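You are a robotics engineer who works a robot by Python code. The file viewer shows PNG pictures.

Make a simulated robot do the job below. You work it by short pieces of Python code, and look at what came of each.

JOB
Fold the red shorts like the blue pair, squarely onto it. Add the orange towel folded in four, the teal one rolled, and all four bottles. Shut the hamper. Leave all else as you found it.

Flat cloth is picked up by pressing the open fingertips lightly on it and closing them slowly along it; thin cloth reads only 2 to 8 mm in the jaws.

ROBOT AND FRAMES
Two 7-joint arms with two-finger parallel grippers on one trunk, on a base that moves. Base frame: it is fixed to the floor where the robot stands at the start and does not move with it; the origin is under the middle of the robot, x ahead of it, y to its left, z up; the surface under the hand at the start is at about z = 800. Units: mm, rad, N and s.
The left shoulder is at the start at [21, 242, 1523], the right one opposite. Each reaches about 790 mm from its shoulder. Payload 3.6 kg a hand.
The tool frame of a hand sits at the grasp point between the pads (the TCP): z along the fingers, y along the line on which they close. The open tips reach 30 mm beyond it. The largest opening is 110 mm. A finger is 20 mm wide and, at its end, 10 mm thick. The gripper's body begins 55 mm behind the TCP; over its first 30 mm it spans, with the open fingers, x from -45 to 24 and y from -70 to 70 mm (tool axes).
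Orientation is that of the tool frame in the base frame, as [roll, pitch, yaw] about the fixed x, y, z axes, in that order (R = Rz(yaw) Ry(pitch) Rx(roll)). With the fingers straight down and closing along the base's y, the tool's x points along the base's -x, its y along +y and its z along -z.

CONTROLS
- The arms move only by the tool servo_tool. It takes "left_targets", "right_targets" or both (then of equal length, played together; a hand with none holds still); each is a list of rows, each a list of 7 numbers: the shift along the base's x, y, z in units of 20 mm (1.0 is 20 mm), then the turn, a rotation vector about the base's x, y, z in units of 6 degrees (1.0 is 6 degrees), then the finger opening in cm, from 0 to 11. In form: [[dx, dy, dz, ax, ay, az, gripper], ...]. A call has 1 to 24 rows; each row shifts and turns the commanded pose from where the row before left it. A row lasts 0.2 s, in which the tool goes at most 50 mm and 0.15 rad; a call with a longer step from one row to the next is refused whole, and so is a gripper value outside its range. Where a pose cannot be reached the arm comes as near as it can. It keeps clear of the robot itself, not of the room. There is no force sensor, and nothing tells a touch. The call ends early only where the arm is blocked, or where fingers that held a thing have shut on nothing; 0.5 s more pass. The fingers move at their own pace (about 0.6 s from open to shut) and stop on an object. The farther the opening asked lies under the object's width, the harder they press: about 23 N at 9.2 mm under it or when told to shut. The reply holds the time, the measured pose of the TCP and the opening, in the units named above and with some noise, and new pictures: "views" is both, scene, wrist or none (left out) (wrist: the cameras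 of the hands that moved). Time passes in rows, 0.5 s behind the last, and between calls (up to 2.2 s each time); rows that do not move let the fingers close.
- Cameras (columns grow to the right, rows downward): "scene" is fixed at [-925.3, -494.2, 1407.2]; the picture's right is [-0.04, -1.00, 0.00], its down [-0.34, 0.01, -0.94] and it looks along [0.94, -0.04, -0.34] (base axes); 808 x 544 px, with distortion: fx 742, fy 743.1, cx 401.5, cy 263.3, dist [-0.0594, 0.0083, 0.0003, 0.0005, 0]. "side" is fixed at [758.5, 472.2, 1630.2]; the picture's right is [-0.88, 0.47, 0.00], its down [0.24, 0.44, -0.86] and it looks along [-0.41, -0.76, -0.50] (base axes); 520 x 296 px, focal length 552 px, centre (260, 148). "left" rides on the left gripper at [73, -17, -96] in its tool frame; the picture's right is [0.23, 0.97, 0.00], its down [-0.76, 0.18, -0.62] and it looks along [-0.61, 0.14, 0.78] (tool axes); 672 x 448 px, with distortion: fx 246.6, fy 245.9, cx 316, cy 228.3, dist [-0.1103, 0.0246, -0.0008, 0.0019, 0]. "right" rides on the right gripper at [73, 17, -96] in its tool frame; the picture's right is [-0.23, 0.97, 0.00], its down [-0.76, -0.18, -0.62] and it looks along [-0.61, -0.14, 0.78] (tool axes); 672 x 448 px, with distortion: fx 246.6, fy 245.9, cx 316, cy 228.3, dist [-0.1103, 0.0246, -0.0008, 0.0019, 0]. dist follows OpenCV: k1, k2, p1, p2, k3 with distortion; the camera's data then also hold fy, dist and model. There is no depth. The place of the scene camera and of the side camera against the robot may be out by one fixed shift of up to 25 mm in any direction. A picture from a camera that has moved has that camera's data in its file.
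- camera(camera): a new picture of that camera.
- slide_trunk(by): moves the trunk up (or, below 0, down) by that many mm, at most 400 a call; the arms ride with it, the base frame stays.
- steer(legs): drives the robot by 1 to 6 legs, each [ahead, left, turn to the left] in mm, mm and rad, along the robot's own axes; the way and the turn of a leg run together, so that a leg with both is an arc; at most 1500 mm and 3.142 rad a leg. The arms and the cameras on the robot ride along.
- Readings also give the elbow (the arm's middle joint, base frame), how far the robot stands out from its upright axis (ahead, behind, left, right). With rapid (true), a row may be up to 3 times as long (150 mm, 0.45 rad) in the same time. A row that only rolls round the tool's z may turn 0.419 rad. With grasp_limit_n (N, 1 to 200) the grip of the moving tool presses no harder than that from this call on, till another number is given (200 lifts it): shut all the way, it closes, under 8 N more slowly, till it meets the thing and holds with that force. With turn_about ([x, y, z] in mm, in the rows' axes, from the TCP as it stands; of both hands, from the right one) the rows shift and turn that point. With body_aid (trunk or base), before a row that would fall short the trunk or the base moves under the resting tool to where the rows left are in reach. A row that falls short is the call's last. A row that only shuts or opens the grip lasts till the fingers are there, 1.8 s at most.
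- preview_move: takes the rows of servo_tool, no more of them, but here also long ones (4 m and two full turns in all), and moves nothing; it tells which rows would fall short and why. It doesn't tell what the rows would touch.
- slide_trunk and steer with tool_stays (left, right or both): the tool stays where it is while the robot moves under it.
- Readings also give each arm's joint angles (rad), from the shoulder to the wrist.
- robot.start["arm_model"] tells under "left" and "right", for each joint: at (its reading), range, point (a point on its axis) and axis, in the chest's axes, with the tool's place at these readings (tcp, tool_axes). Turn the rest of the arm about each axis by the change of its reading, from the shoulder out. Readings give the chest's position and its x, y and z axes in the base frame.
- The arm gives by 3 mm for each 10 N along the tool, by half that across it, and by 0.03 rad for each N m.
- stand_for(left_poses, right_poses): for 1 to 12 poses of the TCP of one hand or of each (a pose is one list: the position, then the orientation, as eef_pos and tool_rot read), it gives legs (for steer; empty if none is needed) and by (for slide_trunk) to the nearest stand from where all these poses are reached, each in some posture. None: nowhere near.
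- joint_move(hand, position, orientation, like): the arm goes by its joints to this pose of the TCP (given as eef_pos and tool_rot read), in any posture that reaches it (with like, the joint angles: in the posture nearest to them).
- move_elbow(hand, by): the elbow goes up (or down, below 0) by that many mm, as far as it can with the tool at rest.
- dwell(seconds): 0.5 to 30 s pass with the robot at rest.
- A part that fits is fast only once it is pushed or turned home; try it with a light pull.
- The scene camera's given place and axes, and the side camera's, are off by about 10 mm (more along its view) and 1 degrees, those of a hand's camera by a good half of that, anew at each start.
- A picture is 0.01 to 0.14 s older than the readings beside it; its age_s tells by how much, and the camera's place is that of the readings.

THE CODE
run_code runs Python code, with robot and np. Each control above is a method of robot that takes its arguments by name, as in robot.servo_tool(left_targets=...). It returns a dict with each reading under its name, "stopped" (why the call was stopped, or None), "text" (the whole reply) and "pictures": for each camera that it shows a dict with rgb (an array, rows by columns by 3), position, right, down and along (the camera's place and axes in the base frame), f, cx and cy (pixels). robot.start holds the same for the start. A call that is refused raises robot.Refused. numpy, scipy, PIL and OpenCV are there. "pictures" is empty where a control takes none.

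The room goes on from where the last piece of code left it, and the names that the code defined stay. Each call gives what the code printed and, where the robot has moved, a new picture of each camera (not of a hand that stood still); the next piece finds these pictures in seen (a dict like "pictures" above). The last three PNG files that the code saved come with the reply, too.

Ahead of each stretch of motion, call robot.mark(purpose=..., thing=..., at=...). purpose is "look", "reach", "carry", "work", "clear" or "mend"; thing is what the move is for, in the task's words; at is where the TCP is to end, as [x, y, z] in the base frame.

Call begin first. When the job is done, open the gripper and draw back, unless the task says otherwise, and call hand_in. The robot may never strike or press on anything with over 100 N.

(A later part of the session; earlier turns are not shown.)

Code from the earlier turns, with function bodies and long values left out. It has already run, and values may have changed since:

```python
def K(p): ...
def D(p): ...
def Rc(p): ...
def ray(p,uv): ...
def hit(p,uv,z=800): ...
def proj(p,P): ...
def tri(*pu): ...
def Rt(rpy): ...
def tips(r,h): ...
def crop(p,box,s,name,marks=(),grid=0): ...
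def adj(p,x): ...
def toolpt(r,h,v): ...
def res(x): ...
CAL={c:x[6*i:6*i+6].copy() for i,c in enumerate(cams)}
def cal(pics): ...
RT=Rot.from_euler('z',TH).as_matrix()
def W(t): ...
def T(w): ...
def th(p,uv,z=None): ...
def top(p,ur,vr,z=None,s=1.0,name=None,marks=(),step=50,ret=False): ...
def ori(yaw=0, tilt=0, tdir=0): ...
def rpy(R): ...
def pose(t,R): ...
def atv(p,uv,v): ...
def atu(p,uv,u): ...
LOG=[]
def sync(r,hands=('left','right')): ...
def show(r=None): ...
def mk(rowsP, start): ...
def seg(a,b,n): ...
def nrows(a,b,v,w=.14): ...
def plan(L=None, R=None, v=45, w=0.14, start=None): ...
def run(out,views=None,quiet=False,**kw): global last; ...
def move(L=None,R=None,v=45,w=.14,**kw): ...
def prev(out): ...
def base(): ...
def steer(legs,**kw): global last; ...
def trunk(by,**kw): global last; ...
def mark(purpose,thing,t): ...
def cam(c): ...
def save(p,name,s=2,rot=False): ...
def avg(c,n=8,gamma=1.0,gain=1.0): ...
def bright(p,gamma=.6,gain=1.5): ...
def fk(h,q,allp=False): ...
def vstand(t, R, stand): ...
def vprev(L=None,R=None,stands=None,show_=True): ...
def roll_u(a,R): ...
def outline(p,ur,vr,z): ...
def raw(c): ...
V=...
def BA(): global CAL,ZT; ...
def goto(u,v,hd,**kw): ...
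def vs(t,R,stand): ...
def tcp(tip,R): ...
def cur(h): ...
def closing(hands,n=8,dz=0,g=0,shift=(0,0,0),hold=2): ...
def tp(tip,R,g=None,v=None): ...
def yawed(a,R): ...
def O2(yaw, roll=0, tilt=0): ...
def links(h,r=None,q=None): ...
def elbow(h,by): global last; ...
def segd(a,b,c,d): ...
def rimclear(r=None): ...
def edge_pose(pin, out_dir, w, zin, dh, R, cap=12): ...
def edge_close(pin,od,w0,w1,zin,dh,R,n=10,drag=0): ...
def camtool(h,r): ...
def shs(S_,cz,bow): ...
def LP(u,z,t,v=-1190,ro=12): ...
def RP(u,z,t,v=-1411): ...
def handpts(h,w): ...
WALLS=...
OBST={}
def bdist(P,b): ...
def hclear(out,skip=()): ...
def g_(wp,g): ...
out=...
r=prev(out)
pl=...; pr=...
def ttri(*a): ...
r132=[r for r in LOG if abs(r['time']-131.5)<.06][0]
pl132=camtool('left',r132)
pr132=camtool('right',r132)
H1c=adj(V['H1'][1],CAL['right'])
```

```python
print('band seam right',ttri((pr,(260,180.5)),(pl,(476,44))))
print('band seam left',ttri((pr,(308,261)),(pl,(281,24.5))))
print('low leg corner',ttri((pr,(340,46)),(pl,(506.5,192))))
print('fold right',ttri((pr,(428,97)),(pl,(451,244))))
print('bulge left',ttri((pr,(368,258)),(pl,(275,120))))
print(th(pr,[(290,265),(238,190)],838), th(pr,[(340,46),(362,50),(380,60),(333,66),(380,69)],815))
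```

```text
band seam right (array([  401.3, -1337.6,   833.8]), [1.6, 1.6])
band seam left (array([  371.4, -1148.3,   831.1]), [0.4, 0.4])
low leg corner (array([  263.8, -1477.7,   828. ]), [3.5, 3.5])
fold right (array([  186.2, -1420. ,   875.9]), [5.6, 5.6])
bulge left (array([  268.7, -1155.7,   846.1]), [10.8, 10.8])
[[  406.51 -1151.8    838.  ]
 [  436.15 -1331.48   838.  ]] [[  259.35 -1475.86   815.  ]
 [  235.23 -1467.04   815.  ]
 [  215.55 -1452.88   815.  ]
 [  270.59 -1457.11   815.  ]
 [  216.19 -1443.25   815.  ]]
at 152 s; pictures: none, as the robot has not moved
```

```python
mark('reach','red shorts',[380,-1190,940])
goto(-208,-1209,-10,tool_stays='both')
trunk(-95); rimclear()
RLw=O2(180,12,22); RRw=O2(72,0,0)
out=plan(L=[tp((384,-1183,856),RLw,46)],R=[tp((258,-1472,850),RRw,56)],v=30)
hclear(out); r=prev(out)
o2=plan(L=[tp((384,-1183,856),RLw,46),tp((384,-1183,822),RLw,46),tp((435,-1205,835),RLw,46)],R=[tp((258,-1472,850),RRw,56),tp((258,-1472,806),RRw,56),tp((350,-1490,815),O2(80,0,10),56)]); hclear(o2); r=prev(o2)
```

```text
left T [  300.2 -1217.7  1039.9] err [0. 0. 0.] z [-0.03  0.1  -0.99] y [-0.01 -0.99 -0.1 ] grip 50.2 elb [ 164. -985. 1211.] q [ 1.19  0.23 -1.22  1.31  1.89 -2.24 -1.2 ]
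right T [  299.9 -1420.8  1059.9] err [0. 0. 0.] z [-0.    0.04 -1.  ] y [-1.   -0.03  0.  ] grip 59.5 elb [   72. -1596.  1310.] q [ 1.57  0.38 -1.75  1.29  2.09 -1.6  -0.4 ]
base [ -206.17 -1210.33] -9.9 chest [ -185.19 -1215.15  1331.6 ] t 154.6 stopped None
left T [  299.8 -1216.9   946.2] err [0. 0. 0.] z [-0.03  0.1  -0.99] y [-0.01 -0.99 -0.1 ] grip 50.2 elb [ 194. -969. 1141.] q [ 1.35  0.3  -1.41  1.42  1.97 -2.09 -1.17]
right T [  299.6 -1420.8   966.2] err [0. 0. 0.] z [-0.    0.04 -1.  ] y [-1.   -0.03  0.  ] grip 59.5 elb [   79. -1614.  1176.] q [ 1.47  0.44 -1.51  1.41  1.99 -1.8  -0.24]
base [ -206.17 -1210.33] -9.9 chest [ -165.57 -1218.14  1236.3 ] t 156.3 stopped None
left rim dist: upper 213 fore 141 wrist 139
right rim dist: upper 194 fore 175 wrist 192
left {'back': (58, 3), 'left': (12, 3)}
right {'front': (41, 3)}
every row is in reach
left {'back': (6, 6), 'left': (12, 4)}
right {'front': (41, 3)}
every row is in reach
at 156 s; pictures: scene, right, left, side
```

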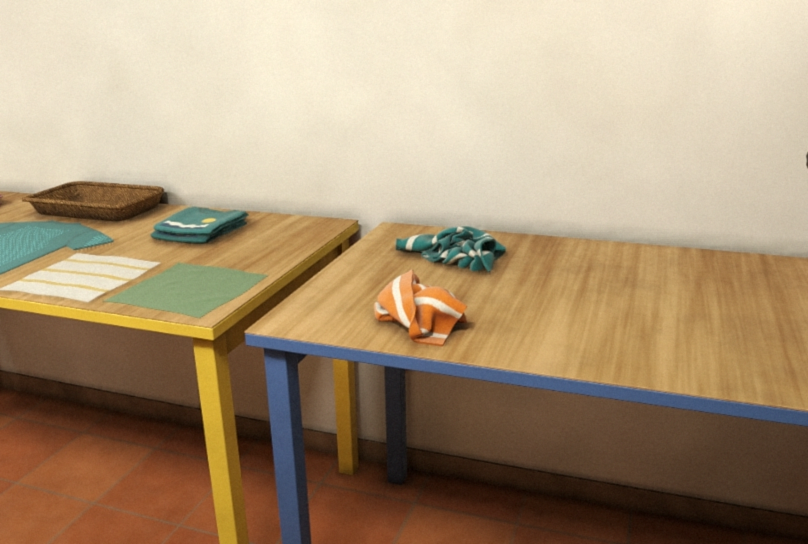

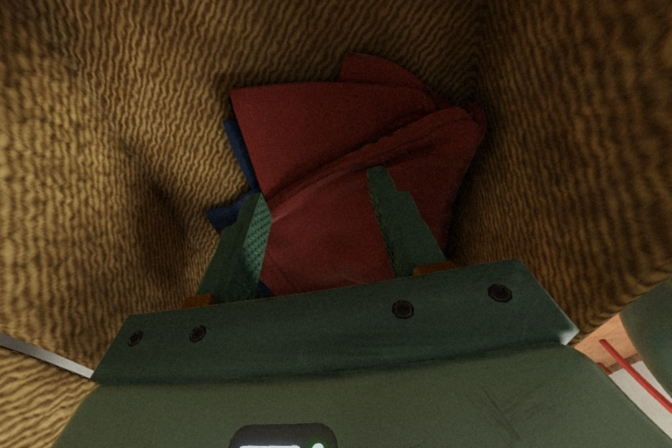

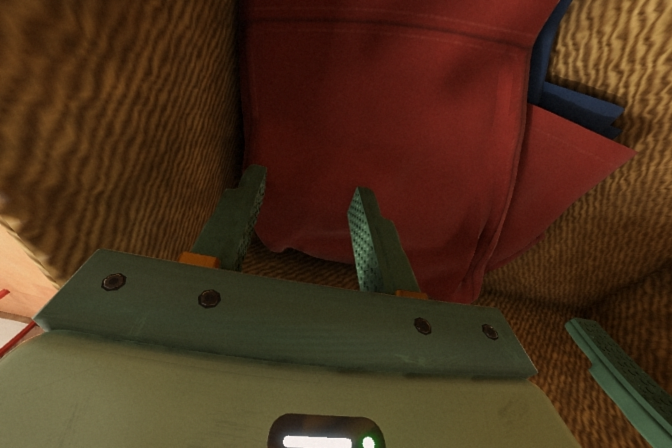

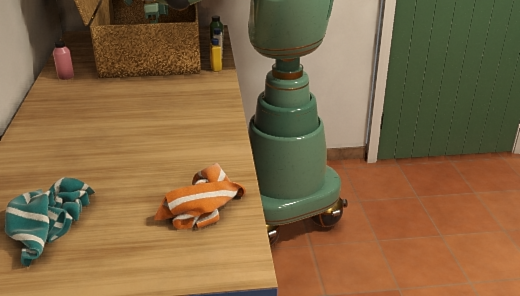

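```python
RLw=O2(180,0,17); RRw=O2(70,0,0)
out=plan(L=[tp((382,-1203,872),RLw,48)],R=[tp((259,-1472,852),RRw,56)],v=30)
hclear(out)
mark('reach','red shorts',[373,-1203,900]); run(out); rimclear()
pr=avg('right',16);pl=avg('left',8)
top(bright(pr,.7,4),(170,400),(-1530,-1380),z=815,s=4,name='a.png',step=25,marks=[(233,-1462),(285,-1482)])
top(bright(pl,.7,3),(280,480),(-1300,-1100),z=830,s=4,name='b.png',step=25,marks=[(378,-1179),(378,-1227)])
```

```text
left {'back': (52, 3), 'left': (13, 3)}
right {'front': (39, 3)}
left T [  373.9 -1203.3   899.2] err [ 0.6 -0.3 -1.5] z [ 0.29 -0.   -0.96] y [-0. -1.  0.] grip 47.1 elb [ 178. -950. 1102.] q [ 1.2   0.35 -1.34  1.38  1.38 -1.71 -1.44]
right T [  259.9 -1471.8   880.7] err [ 0.9  0.2 -1.3] z [-0.  0. -1.] y [-0.94  0.34  0.  ] grip 56.4 elb [   42. -1651.  1139.] q [ 1.32  0.59 -1.57  1.52  1.77 -1.62  0.05]
base [ -206.17 -1210.33] -9.9 chest [ -164.77 -1218.26  1236.  ] t 158.4 stopped None
left rim dist: upper 204 fore 90 wrist 87
right rim dist: upper 176 fore 109 wrist 120
at 158 s; pictures: scene, right, left, side, a.png, b.png
```

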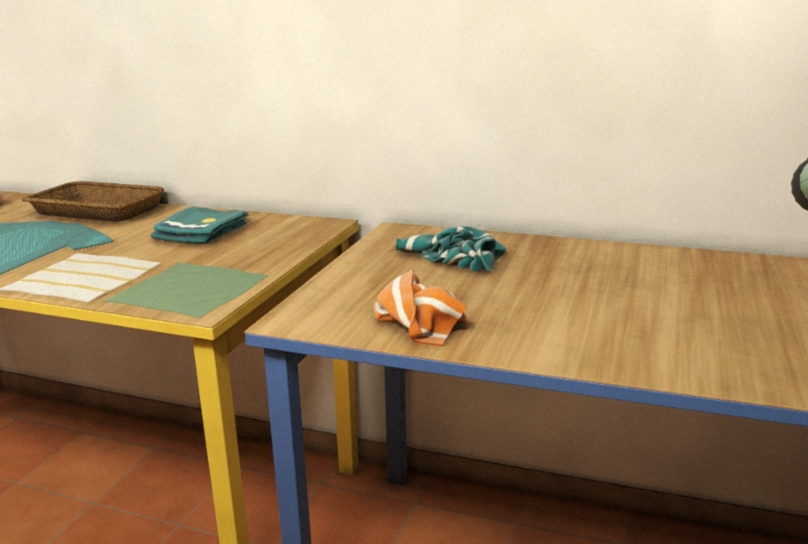

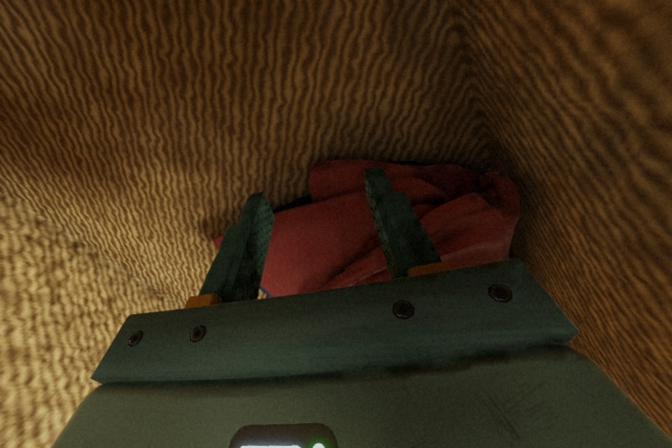

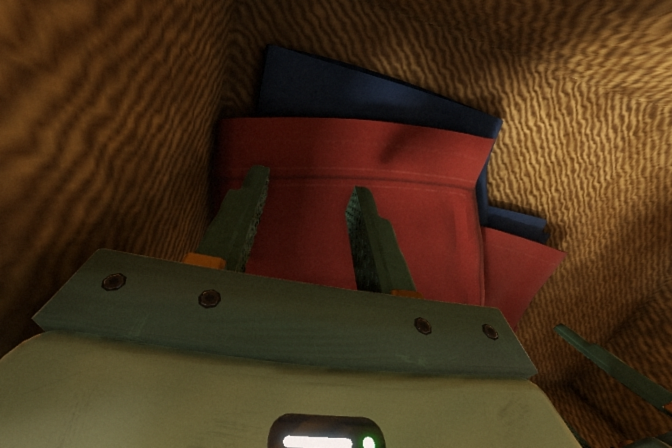

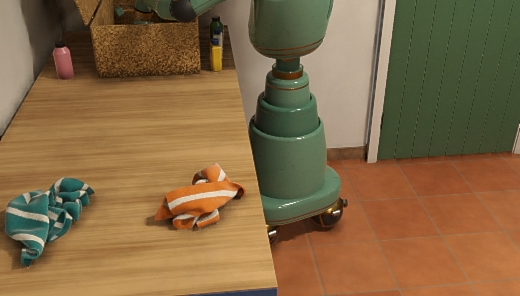

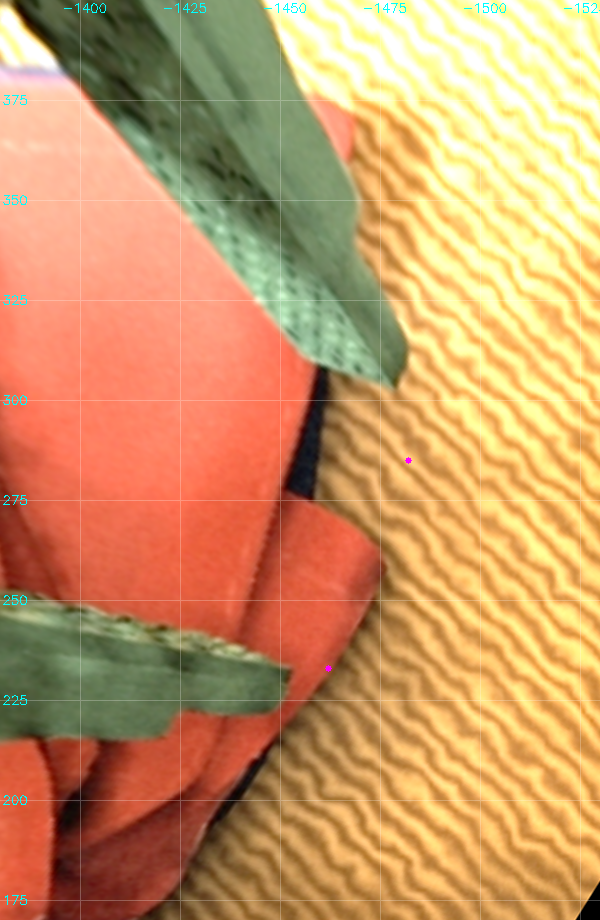

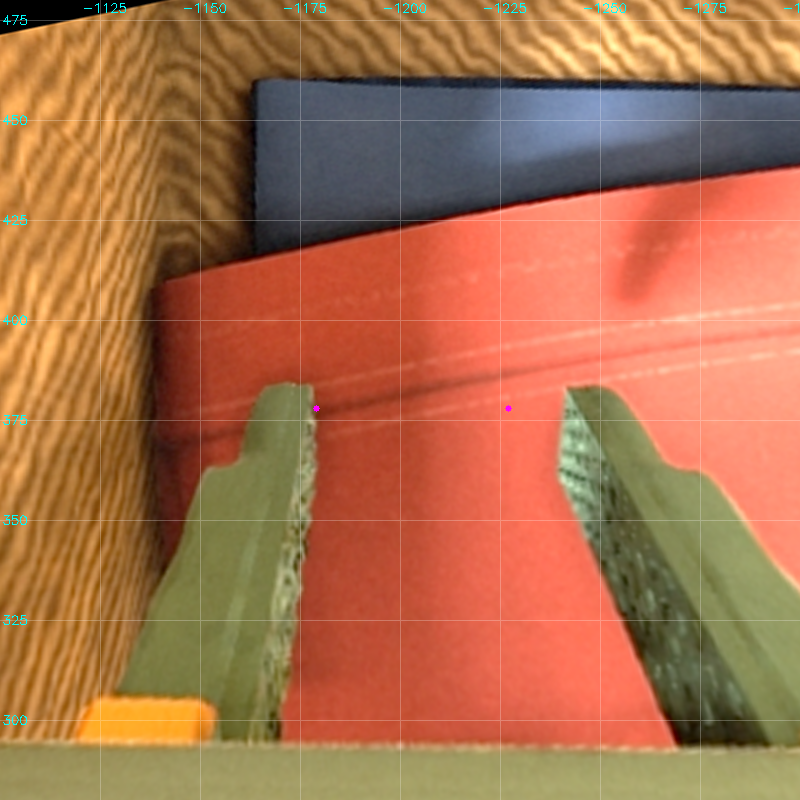

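```python
mark('reach','red shorts',[386,-1203,853])
elbow('left',100);elbow('right',70)
RRw=O2(65,0,0)
move(L=[tp((395,-1203,838),RLw,48,17),tp((395,-1203,825),RLw,48,7)],R=[tp((260,-1469,822),RRw,54,17),tp((260,-1469,809),RRw,54,7)]);rimclear()
```

```text
left T [  373.7 -1203.3   899. ] err [ 0.5 -0.3 -1.7] z [ 0.29  0.   -0.96] y [-0. -1. -0.] grip 47.1 elb [ 206. -964. 1199.] q [ 1.59  0.32 -1.96  1.38  1.6  -1.27 -1.4 ]
right T [  259.7 -1471.8   880.6] err [ 0.7  0.2 -1.4] z [-0.  0. -1.] y [-0.94  0.34  0.  ] grip 56.4 elb [   42. -1651.  1139.] q [ 1.32  0.59 -1.57  1.52  1.77 -1.62  0.05]
base [ -206.2  -1210.23] -9.9 chest [ -164.88 -1217.98  1236.4 ] t 159.8 stopped None
left T [  373.9 -1203.3   898.9] err [ 0.6 -0.3 -1.8] z [ 0.29  0.   -0.96] y [-0. -1. -0.] grip 47.1 elb [ 206. -964. 1199.] q [ 1.59  0.32 -1.96  1.38  1.6  -1.27 -1.41]
right T [  259.6 -1471.5   880. ] err [ 0.6  0.5 -2. ] z [-0.  0. -1.] y [-0.94  0.34  0.  ] grip 56.4 elb [   69. -1638.  1212.] q [ 1.64  0.52 -2.07  1.52  1.91 -1.24 -0.04]
base [ -206.17 -1210.33] -9.9 chest [ -165.1  -1217.96  1237.2 ] t 160.9 stopped None
left T [  385.7 -1203.9   860.6] err [-0.6 -0.9  6.9] z [ 0.3   0.   -0.95] y [-0. -1. -0.] grip 47.1 elb [ 201. -979. 1169.] q [ 1.49  0.27 -1.95  1.22  1.54 -1.19 -1.5 ]
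right T [  260.8 -1469.5   852.5] err [ 0.8 -0.5 13.5] z [-0.02  0.01 -1.  ] y [-0.91  0.42  0.02] grip 53.4 elb [   73. -1627.  1191.] q [ 1.57  0.48 -2.06  1.41  1.91 -1.21 -0.02]
base [ -206.17 -1210.33] -9.9 chest [ -169.02 -1217.55  1237.8 ] t 162.4 stopped None
left rim dist: upper 228 fore 81 wrist 81
right rim dist: upper 211 fore 118 wrist 122
at 162 s; pictures: scene, right, left, side
```

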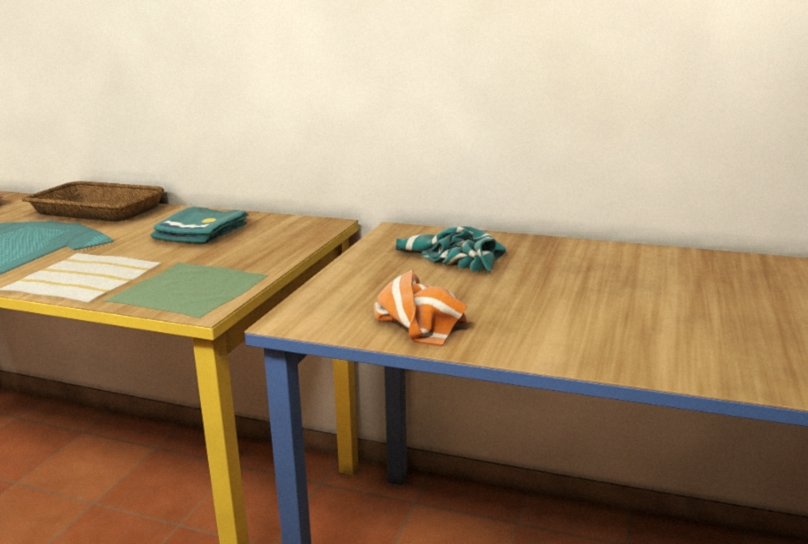

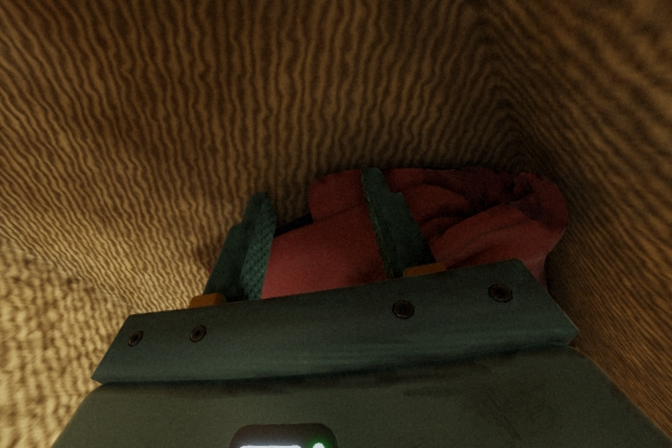

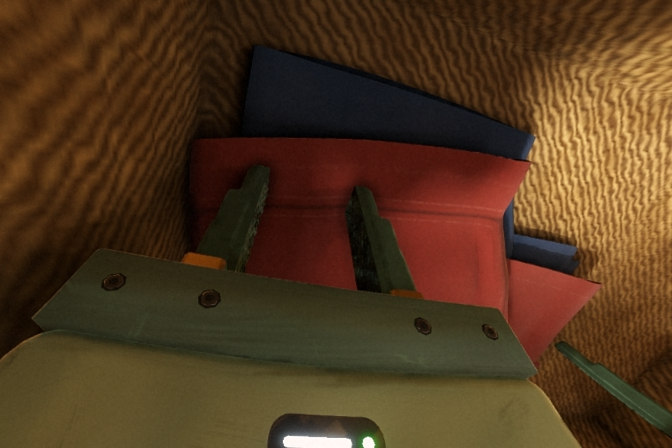

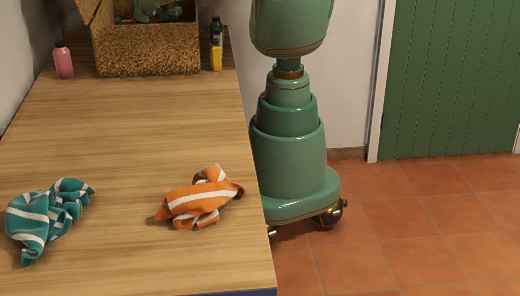

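```python
mark('work','red shorts',[386,-1203,859])
od=(np.cos(np.radians(25)),-np.sin(np.radians(25)));pin=np.array([260,-1469])-27*np.array(od)
t0,R0r=edge_pose(pin,od,54,820.8,2,RRw)
out=plan(L=[tp((395,-1203,830.3),RLw,48,10)],R=[tp(t0,R0r,54,12)])
a=out['left'][-1]; b=(a[0]+RT@np.array([0,-6,0]),a[1],0.)
out['left']+=seg(a,b,10)+[b]*2
out['right']+=edge_close(pin,od,54,8,820.8,2,RRw,10,drag=14)
hclear(out); run(out); rimclear()
pr=avg('right',16);pl=avg('left',8)
crop(bright(pr,.7,4),(200,110,480,290),5,'a.png');crop(bright(pl,.7,2.5),(150,20,620,300),3,'b.png')
```

```text
left {'back': (34, 0), 'left': (13, 0)}
right {'front': (34, 8)}
left T [  386.7 -1209.6   861.3] err [ 0.5 -0.6  2.3] z [ 0.3  -0.   -0.95] y [-0. -1.  0.] grip 7.6 elb [ 201. -982. 1169.] q [ 1.49  0.26 -1.94  1.21  1.54 -1.2  -1.49]
right T [  255.6 -1466.7   848.9] err [ 0.8 -0.1 -1.3] z [-0.1   0.05 -0.99] y [-0.9   0.42  0.11] grip 4.4 elb [   75. -1624.  1184.] q [ 1.54  0.47 -2.03  1.36  2.03 -1.28 -0.08]
base [ -206.17 -1210.33] -9.9 chest [ -165.92 -1218.06  1237.3 ] t 166.5 stopped None
left rim dist: upper 225 fore 84 wrist 86
right rim dist: upper 203 fore 120 wrist 129
at 167 s; pictures: scene, right, left, side, a.png, b.png
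```

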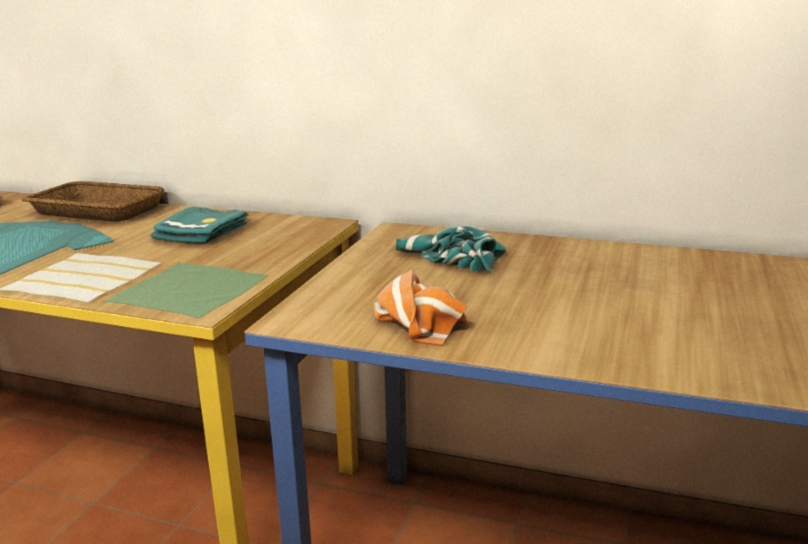

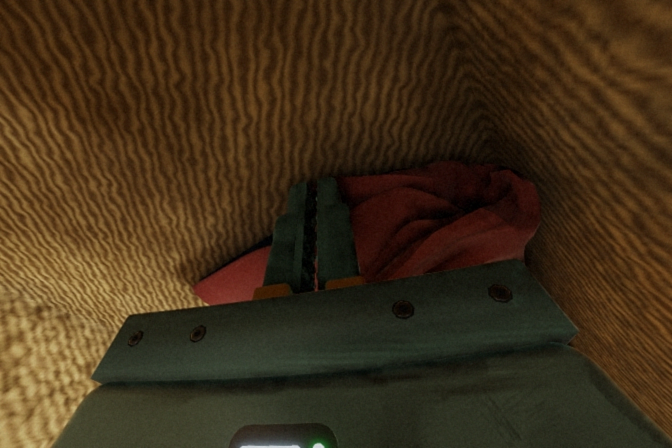

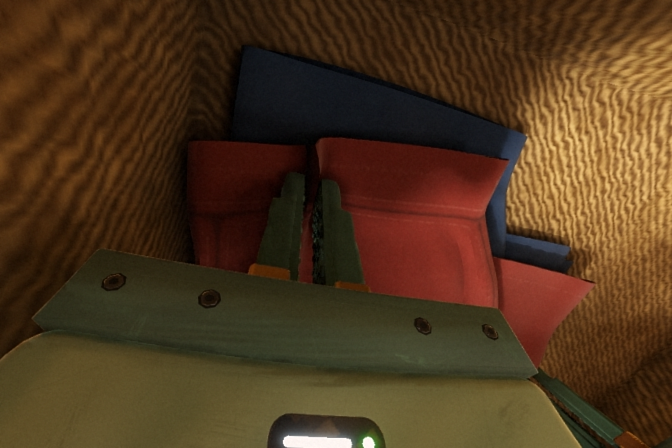

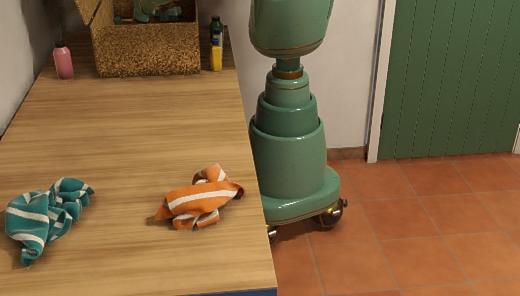

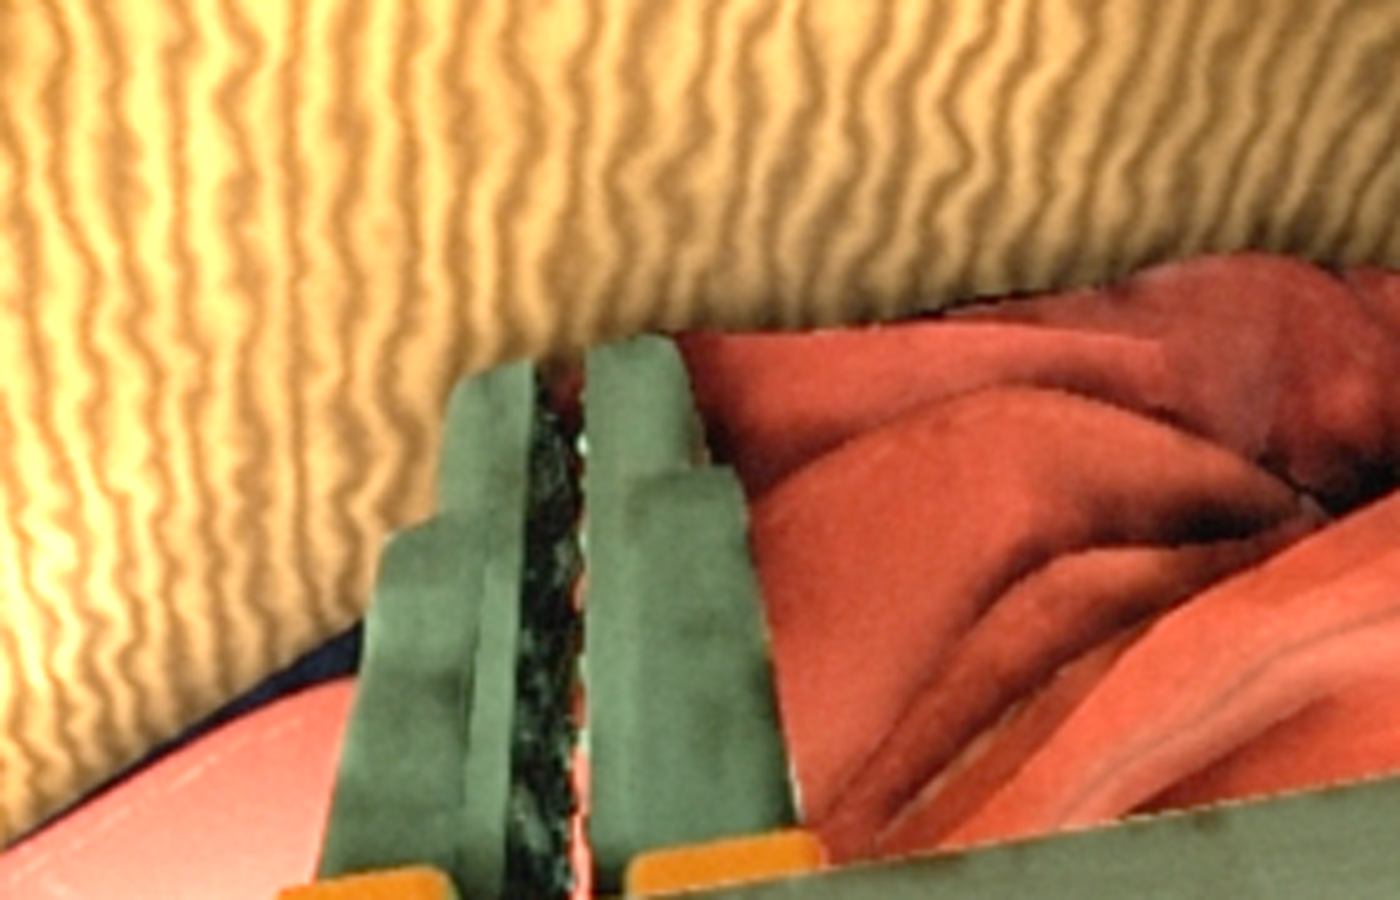

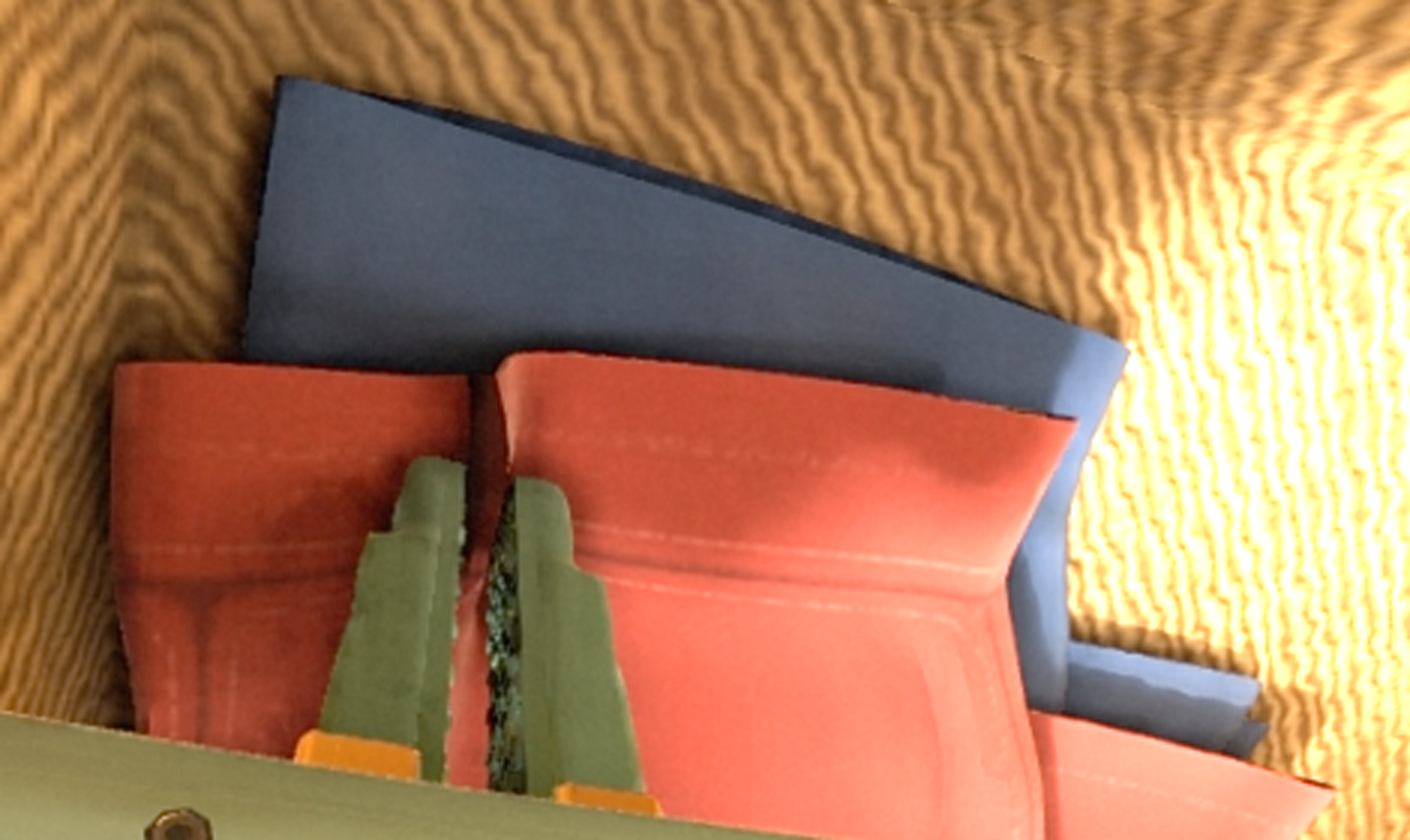

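```python
out=plan(L=[tp((403,-1212,846),O2(178,0,21),0),tp((438,-1218,848),O2(174,0,28),0)],R=[tp((275,-1482,821),O2(72,0,0),0),tp((340,-1489,821),O2(82,0,5),0)],v=10,w=.06)
hclear(out); r=prev(out)
if 'every row' in r['text']:
    mark('work','red shorts',[424,-1218,874]); run(out); rimclear()
    pr=avg('right',16);pl=avg('left',8)
    save(bright(pr,.7,4),'a.png');save(bright(pl,.7,2.5),'b.png')
```

```text
left {'back': (20, 9), 'left': (20, 0)}
right {'front': (44, 0)}
every row is in reach
left T [  424.4 -1218.5   873. ] err [ 0.5 -0.5 -1.5] z [ 0.47  0.   -0.88] y [-0.09 -0.99 -0.05] grip 4.4 elb [ 202. -997. 1173.] q [ 1.51  0.21 -1.99  1.15  1.35 -1.12 -1.51]
right T [  338.2 -1489.7   848.8] err [ 0.8 -0.7 -2.1] z [ 0.08 -0.   -1.  ] y [-0.99  0.14 -0.08] grip 2.3 elb [   85. -1598.  1166.] q [ 1.47  0.38 -1.92  1.06  1.89 -1.22 -0.53]
base [ -206.17 -1210.33] -9.9 chest [ -165.31 -1218.25  1237.7 ] t 169.6 stopped None
left rim dist: upper 219 fore 89 wrist 96
right rim dist: upper 181 fore 130 wrist 181
at 170 s; pictures: scene, right, left, side, a.png, b.png
```

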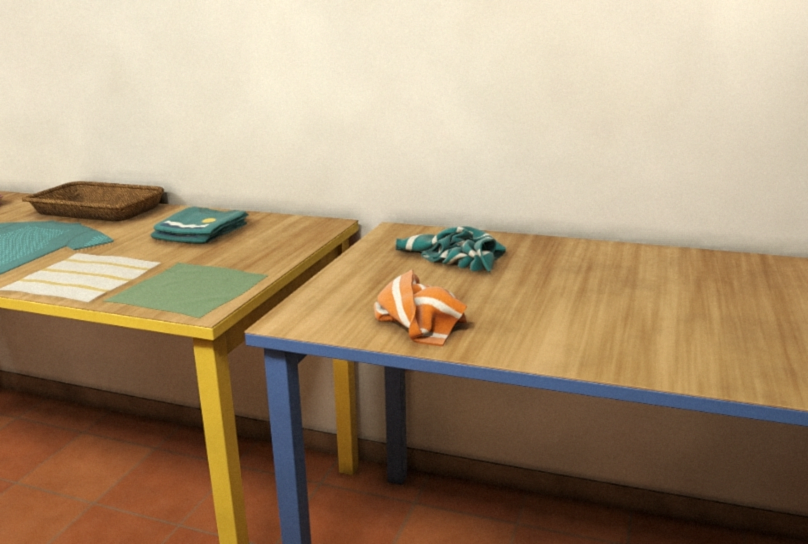

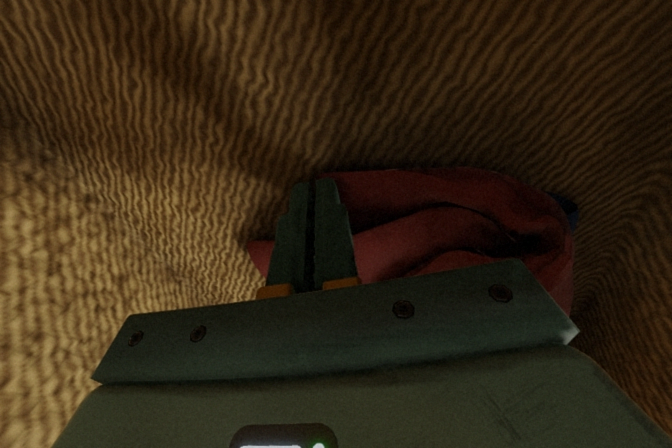

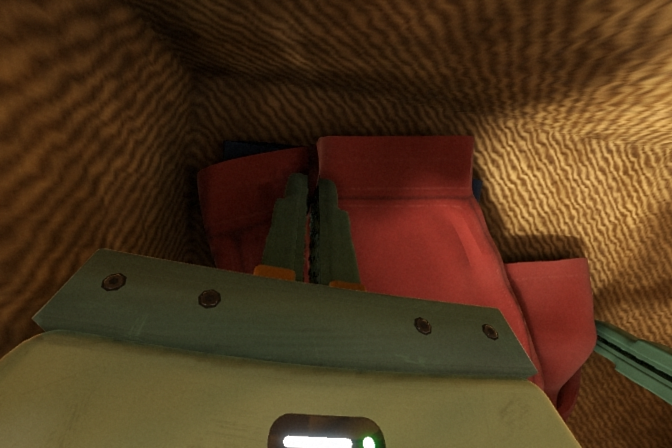

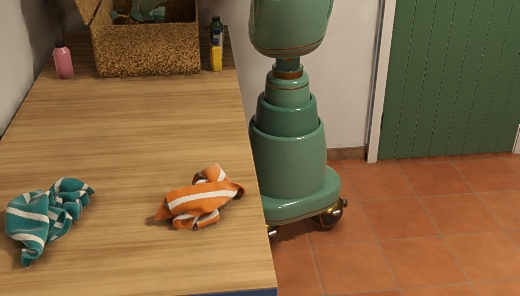

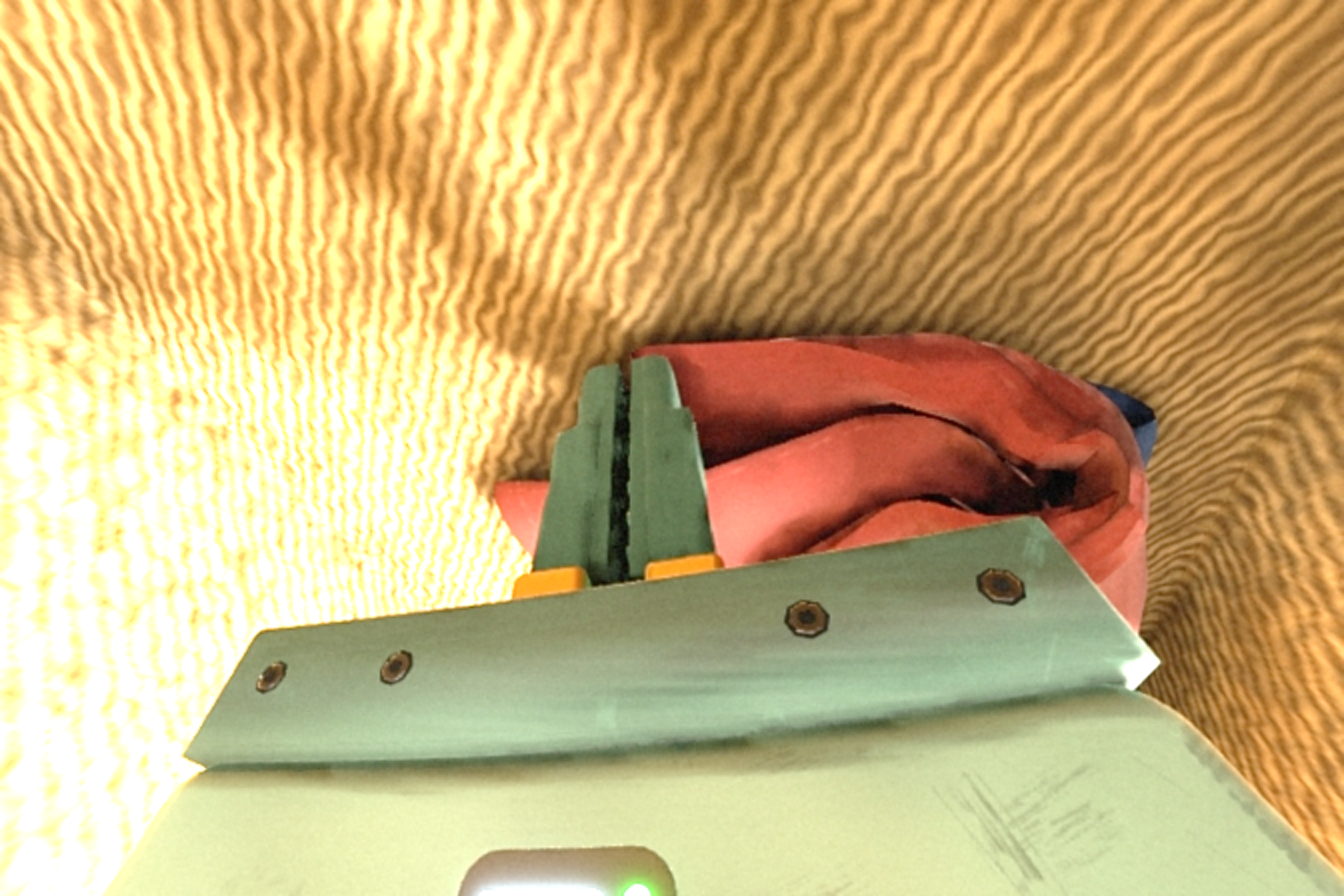

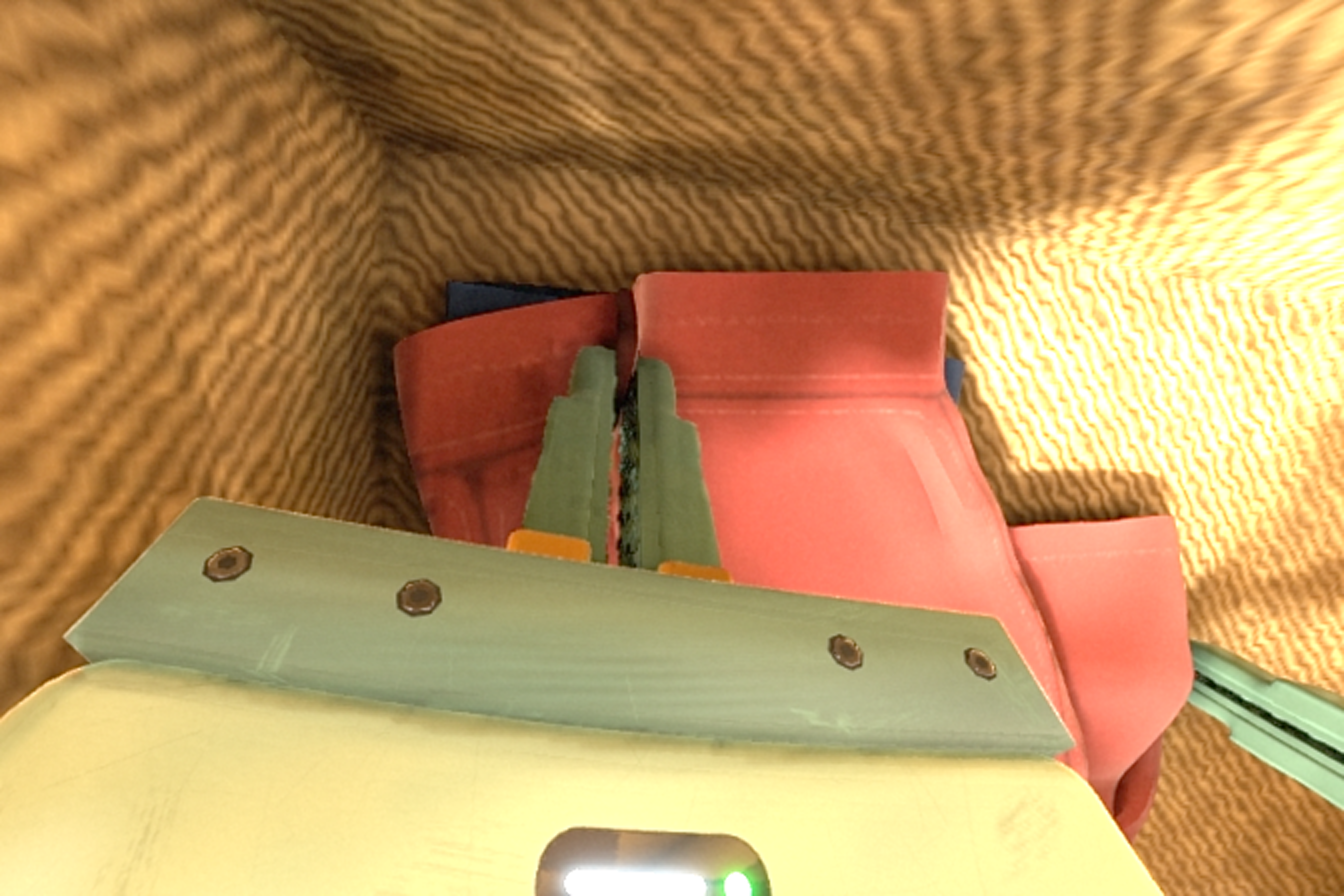

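```python
import inspect
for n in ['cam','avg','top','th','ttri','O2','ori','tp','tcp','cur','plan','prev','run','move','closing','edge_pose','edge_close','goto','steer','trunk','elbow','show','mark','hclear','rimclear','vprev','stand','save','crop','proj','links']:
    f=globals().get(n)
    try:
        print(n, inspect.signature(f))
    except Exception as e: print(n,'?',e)
show()
print(OBST, WALLS)
```

```text
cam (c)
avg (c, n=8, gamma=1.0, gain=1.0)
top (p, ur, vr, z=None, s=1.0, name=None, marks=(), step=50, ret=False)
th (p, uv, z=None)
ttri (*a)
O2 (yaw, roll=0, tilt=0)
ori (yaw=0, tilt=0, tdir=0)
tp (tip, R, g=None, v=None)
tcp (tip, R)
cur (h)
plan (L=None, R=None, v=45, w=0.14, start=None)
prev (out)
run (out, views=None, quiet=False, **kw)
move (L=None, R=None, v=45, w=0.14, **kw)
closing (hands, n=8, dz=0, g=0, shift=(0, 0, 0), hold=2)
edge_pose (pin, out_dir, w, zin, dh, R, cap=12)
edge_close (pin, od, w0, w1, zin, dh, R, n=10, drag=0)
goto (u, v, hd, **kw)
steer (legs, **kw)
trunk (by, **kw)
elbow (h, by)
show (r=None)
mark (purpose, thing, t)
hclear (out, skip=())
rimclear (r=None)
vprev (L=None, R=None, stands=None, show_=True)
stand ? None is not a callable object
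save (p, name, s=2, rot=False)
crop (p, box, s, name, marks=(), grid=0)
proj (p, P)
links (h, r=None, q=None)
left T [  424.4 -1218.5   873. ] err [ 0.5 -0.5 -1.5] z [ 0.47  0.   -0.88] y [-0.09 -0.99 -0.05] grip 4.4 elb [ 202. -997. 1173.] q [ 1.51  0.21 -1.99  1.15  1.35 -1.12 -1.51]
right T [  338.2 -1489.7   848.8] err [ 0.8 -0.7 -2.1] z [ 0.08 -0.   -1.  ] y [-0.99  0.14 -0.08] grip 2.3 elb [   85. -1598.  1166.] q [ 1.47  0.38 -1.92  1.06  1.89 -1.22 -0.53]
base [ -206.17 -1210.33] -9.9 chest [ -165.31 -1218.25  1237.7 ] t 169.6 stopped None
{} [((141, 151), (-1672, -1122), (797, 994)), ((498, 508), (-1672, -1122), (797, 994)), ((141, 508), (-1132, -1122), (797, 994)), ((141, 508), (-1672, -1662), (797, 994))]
at 170 s; pictures: none, as the robot has not moved
```

```python
pl=avg('left',6); pr=avg('right',6)
save(pl,'l.png',2); save(pr,'r.png',2)
```

```text
at 170 s; pictures: l.png, r.png
```

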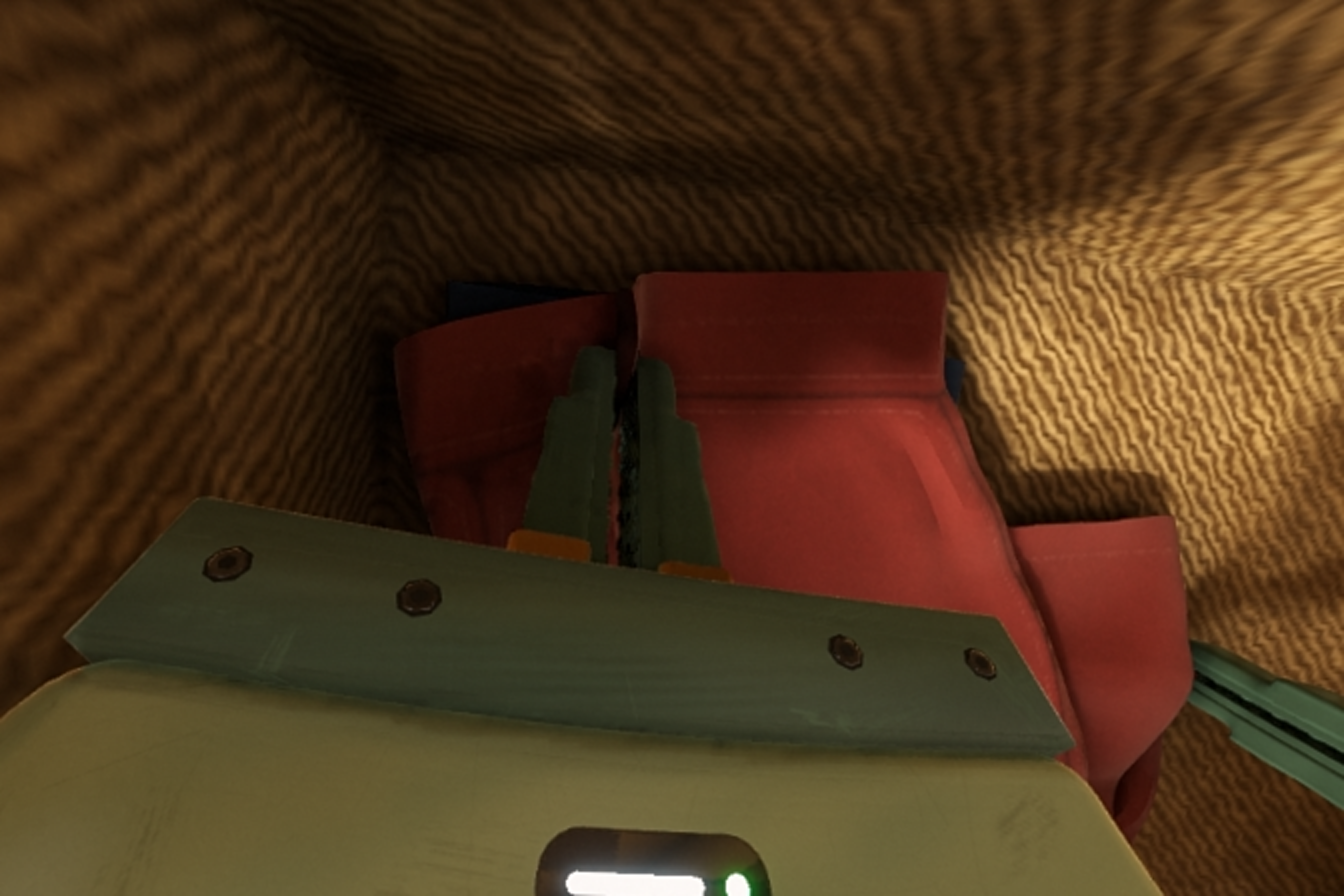

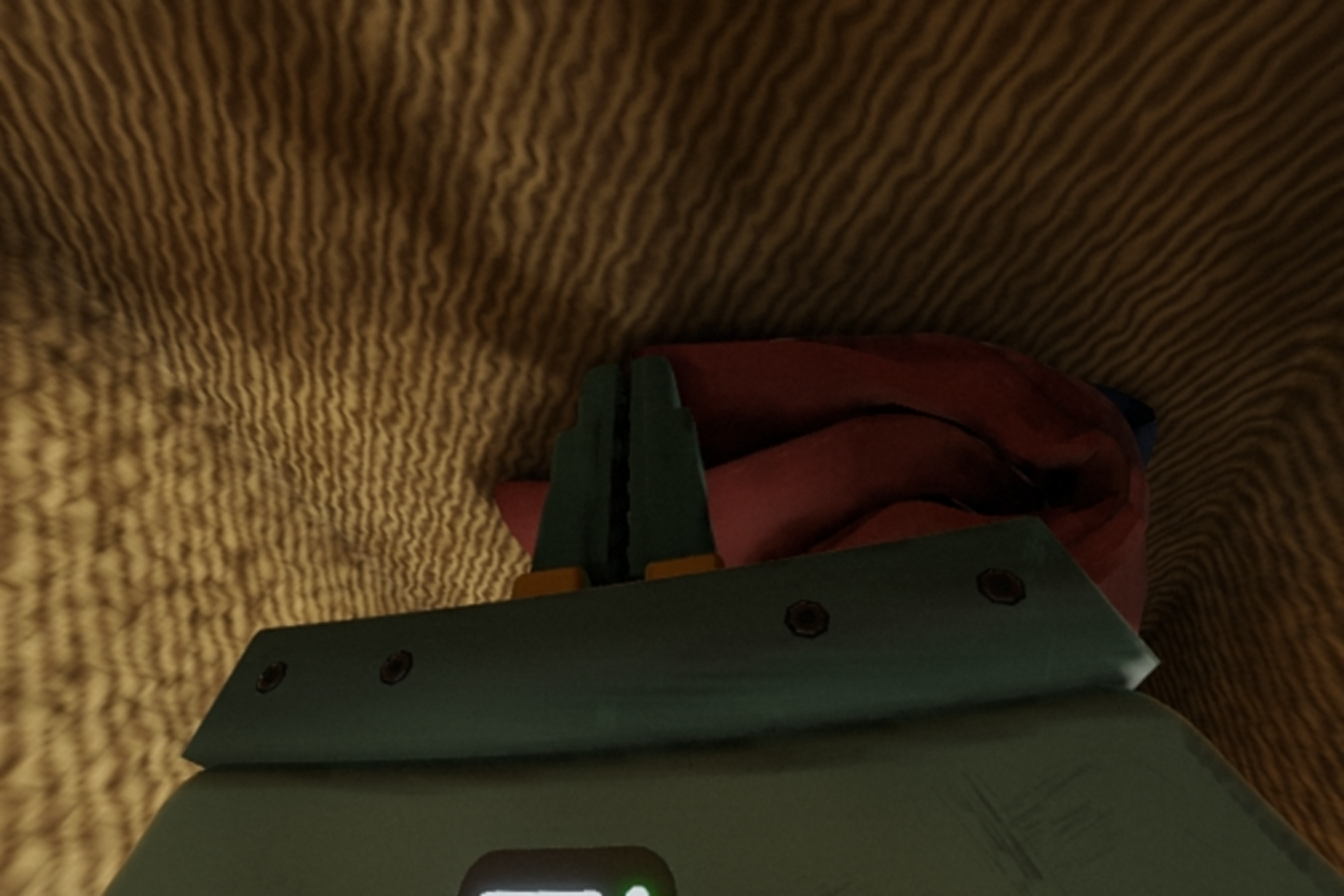

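```python
mk_=[(193,-1158),(458,-1160),(458,-1348),(382,-1464),(193,-1400)]
top(bright(pl),(140,520),(-1670,-1120),z=830,s=2,name='l.png',marks=mk_)
top(bright(pr),(140,520),(-1670,-1120),z=822,s=2,name='r.png',marks=mk_)
print(T(pl['position']),T(pr['position']))
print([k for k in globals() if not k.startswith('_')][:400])
```

```text
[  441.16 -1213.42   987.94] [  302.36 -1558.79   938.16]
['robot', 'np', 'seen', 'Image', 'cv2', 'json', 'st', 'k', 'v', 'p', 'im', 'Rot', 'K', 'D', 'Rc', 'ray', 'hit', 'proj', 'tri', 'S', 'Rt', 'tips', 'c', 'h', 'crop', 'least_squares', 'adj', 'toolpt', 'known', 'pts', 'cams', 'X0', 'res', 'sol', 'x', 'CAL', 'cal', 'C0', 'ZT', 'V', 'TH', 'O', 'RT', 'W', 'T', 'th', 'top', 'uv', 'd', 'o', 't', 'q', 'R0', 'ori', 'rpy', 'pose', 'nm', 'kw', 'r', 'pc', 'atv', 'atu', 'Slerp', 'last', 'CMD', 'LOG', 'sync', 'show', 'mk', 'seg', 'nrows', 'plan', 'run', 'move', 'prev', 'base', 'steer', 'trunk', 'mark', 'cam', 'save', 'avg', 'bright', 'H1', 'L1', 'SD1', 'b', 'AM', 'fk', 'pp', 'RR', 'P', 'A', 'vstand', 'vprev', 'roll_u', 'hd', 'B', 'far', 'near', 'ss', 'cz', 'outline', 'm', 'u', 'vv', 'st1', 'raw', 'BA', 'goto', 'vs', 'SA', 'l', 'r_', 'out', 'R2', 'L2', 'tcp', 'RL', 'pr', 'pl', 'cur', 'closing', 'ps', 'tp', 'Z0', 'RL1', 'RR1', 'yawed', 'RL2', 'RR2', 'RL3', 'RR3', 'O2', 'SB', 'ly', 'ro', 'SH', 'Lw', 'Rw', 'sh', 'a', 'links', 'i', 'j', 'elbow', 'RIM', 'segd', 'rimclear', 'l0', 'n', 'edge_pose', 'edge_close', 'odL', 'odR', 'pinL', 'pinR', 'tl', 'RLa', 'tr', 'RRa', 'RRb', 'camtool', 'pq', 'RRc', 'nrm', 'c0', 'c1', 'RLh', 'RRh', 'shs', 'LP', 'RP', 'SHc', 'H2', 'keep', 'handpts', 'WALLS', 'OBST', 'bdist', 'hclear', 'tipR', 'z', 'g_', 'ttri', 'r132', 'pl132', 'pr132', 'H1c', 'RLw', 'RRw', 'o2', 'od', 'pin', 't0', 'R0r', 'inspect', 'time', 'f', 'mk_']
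at 170 s; pictures: l.png, r.png
```

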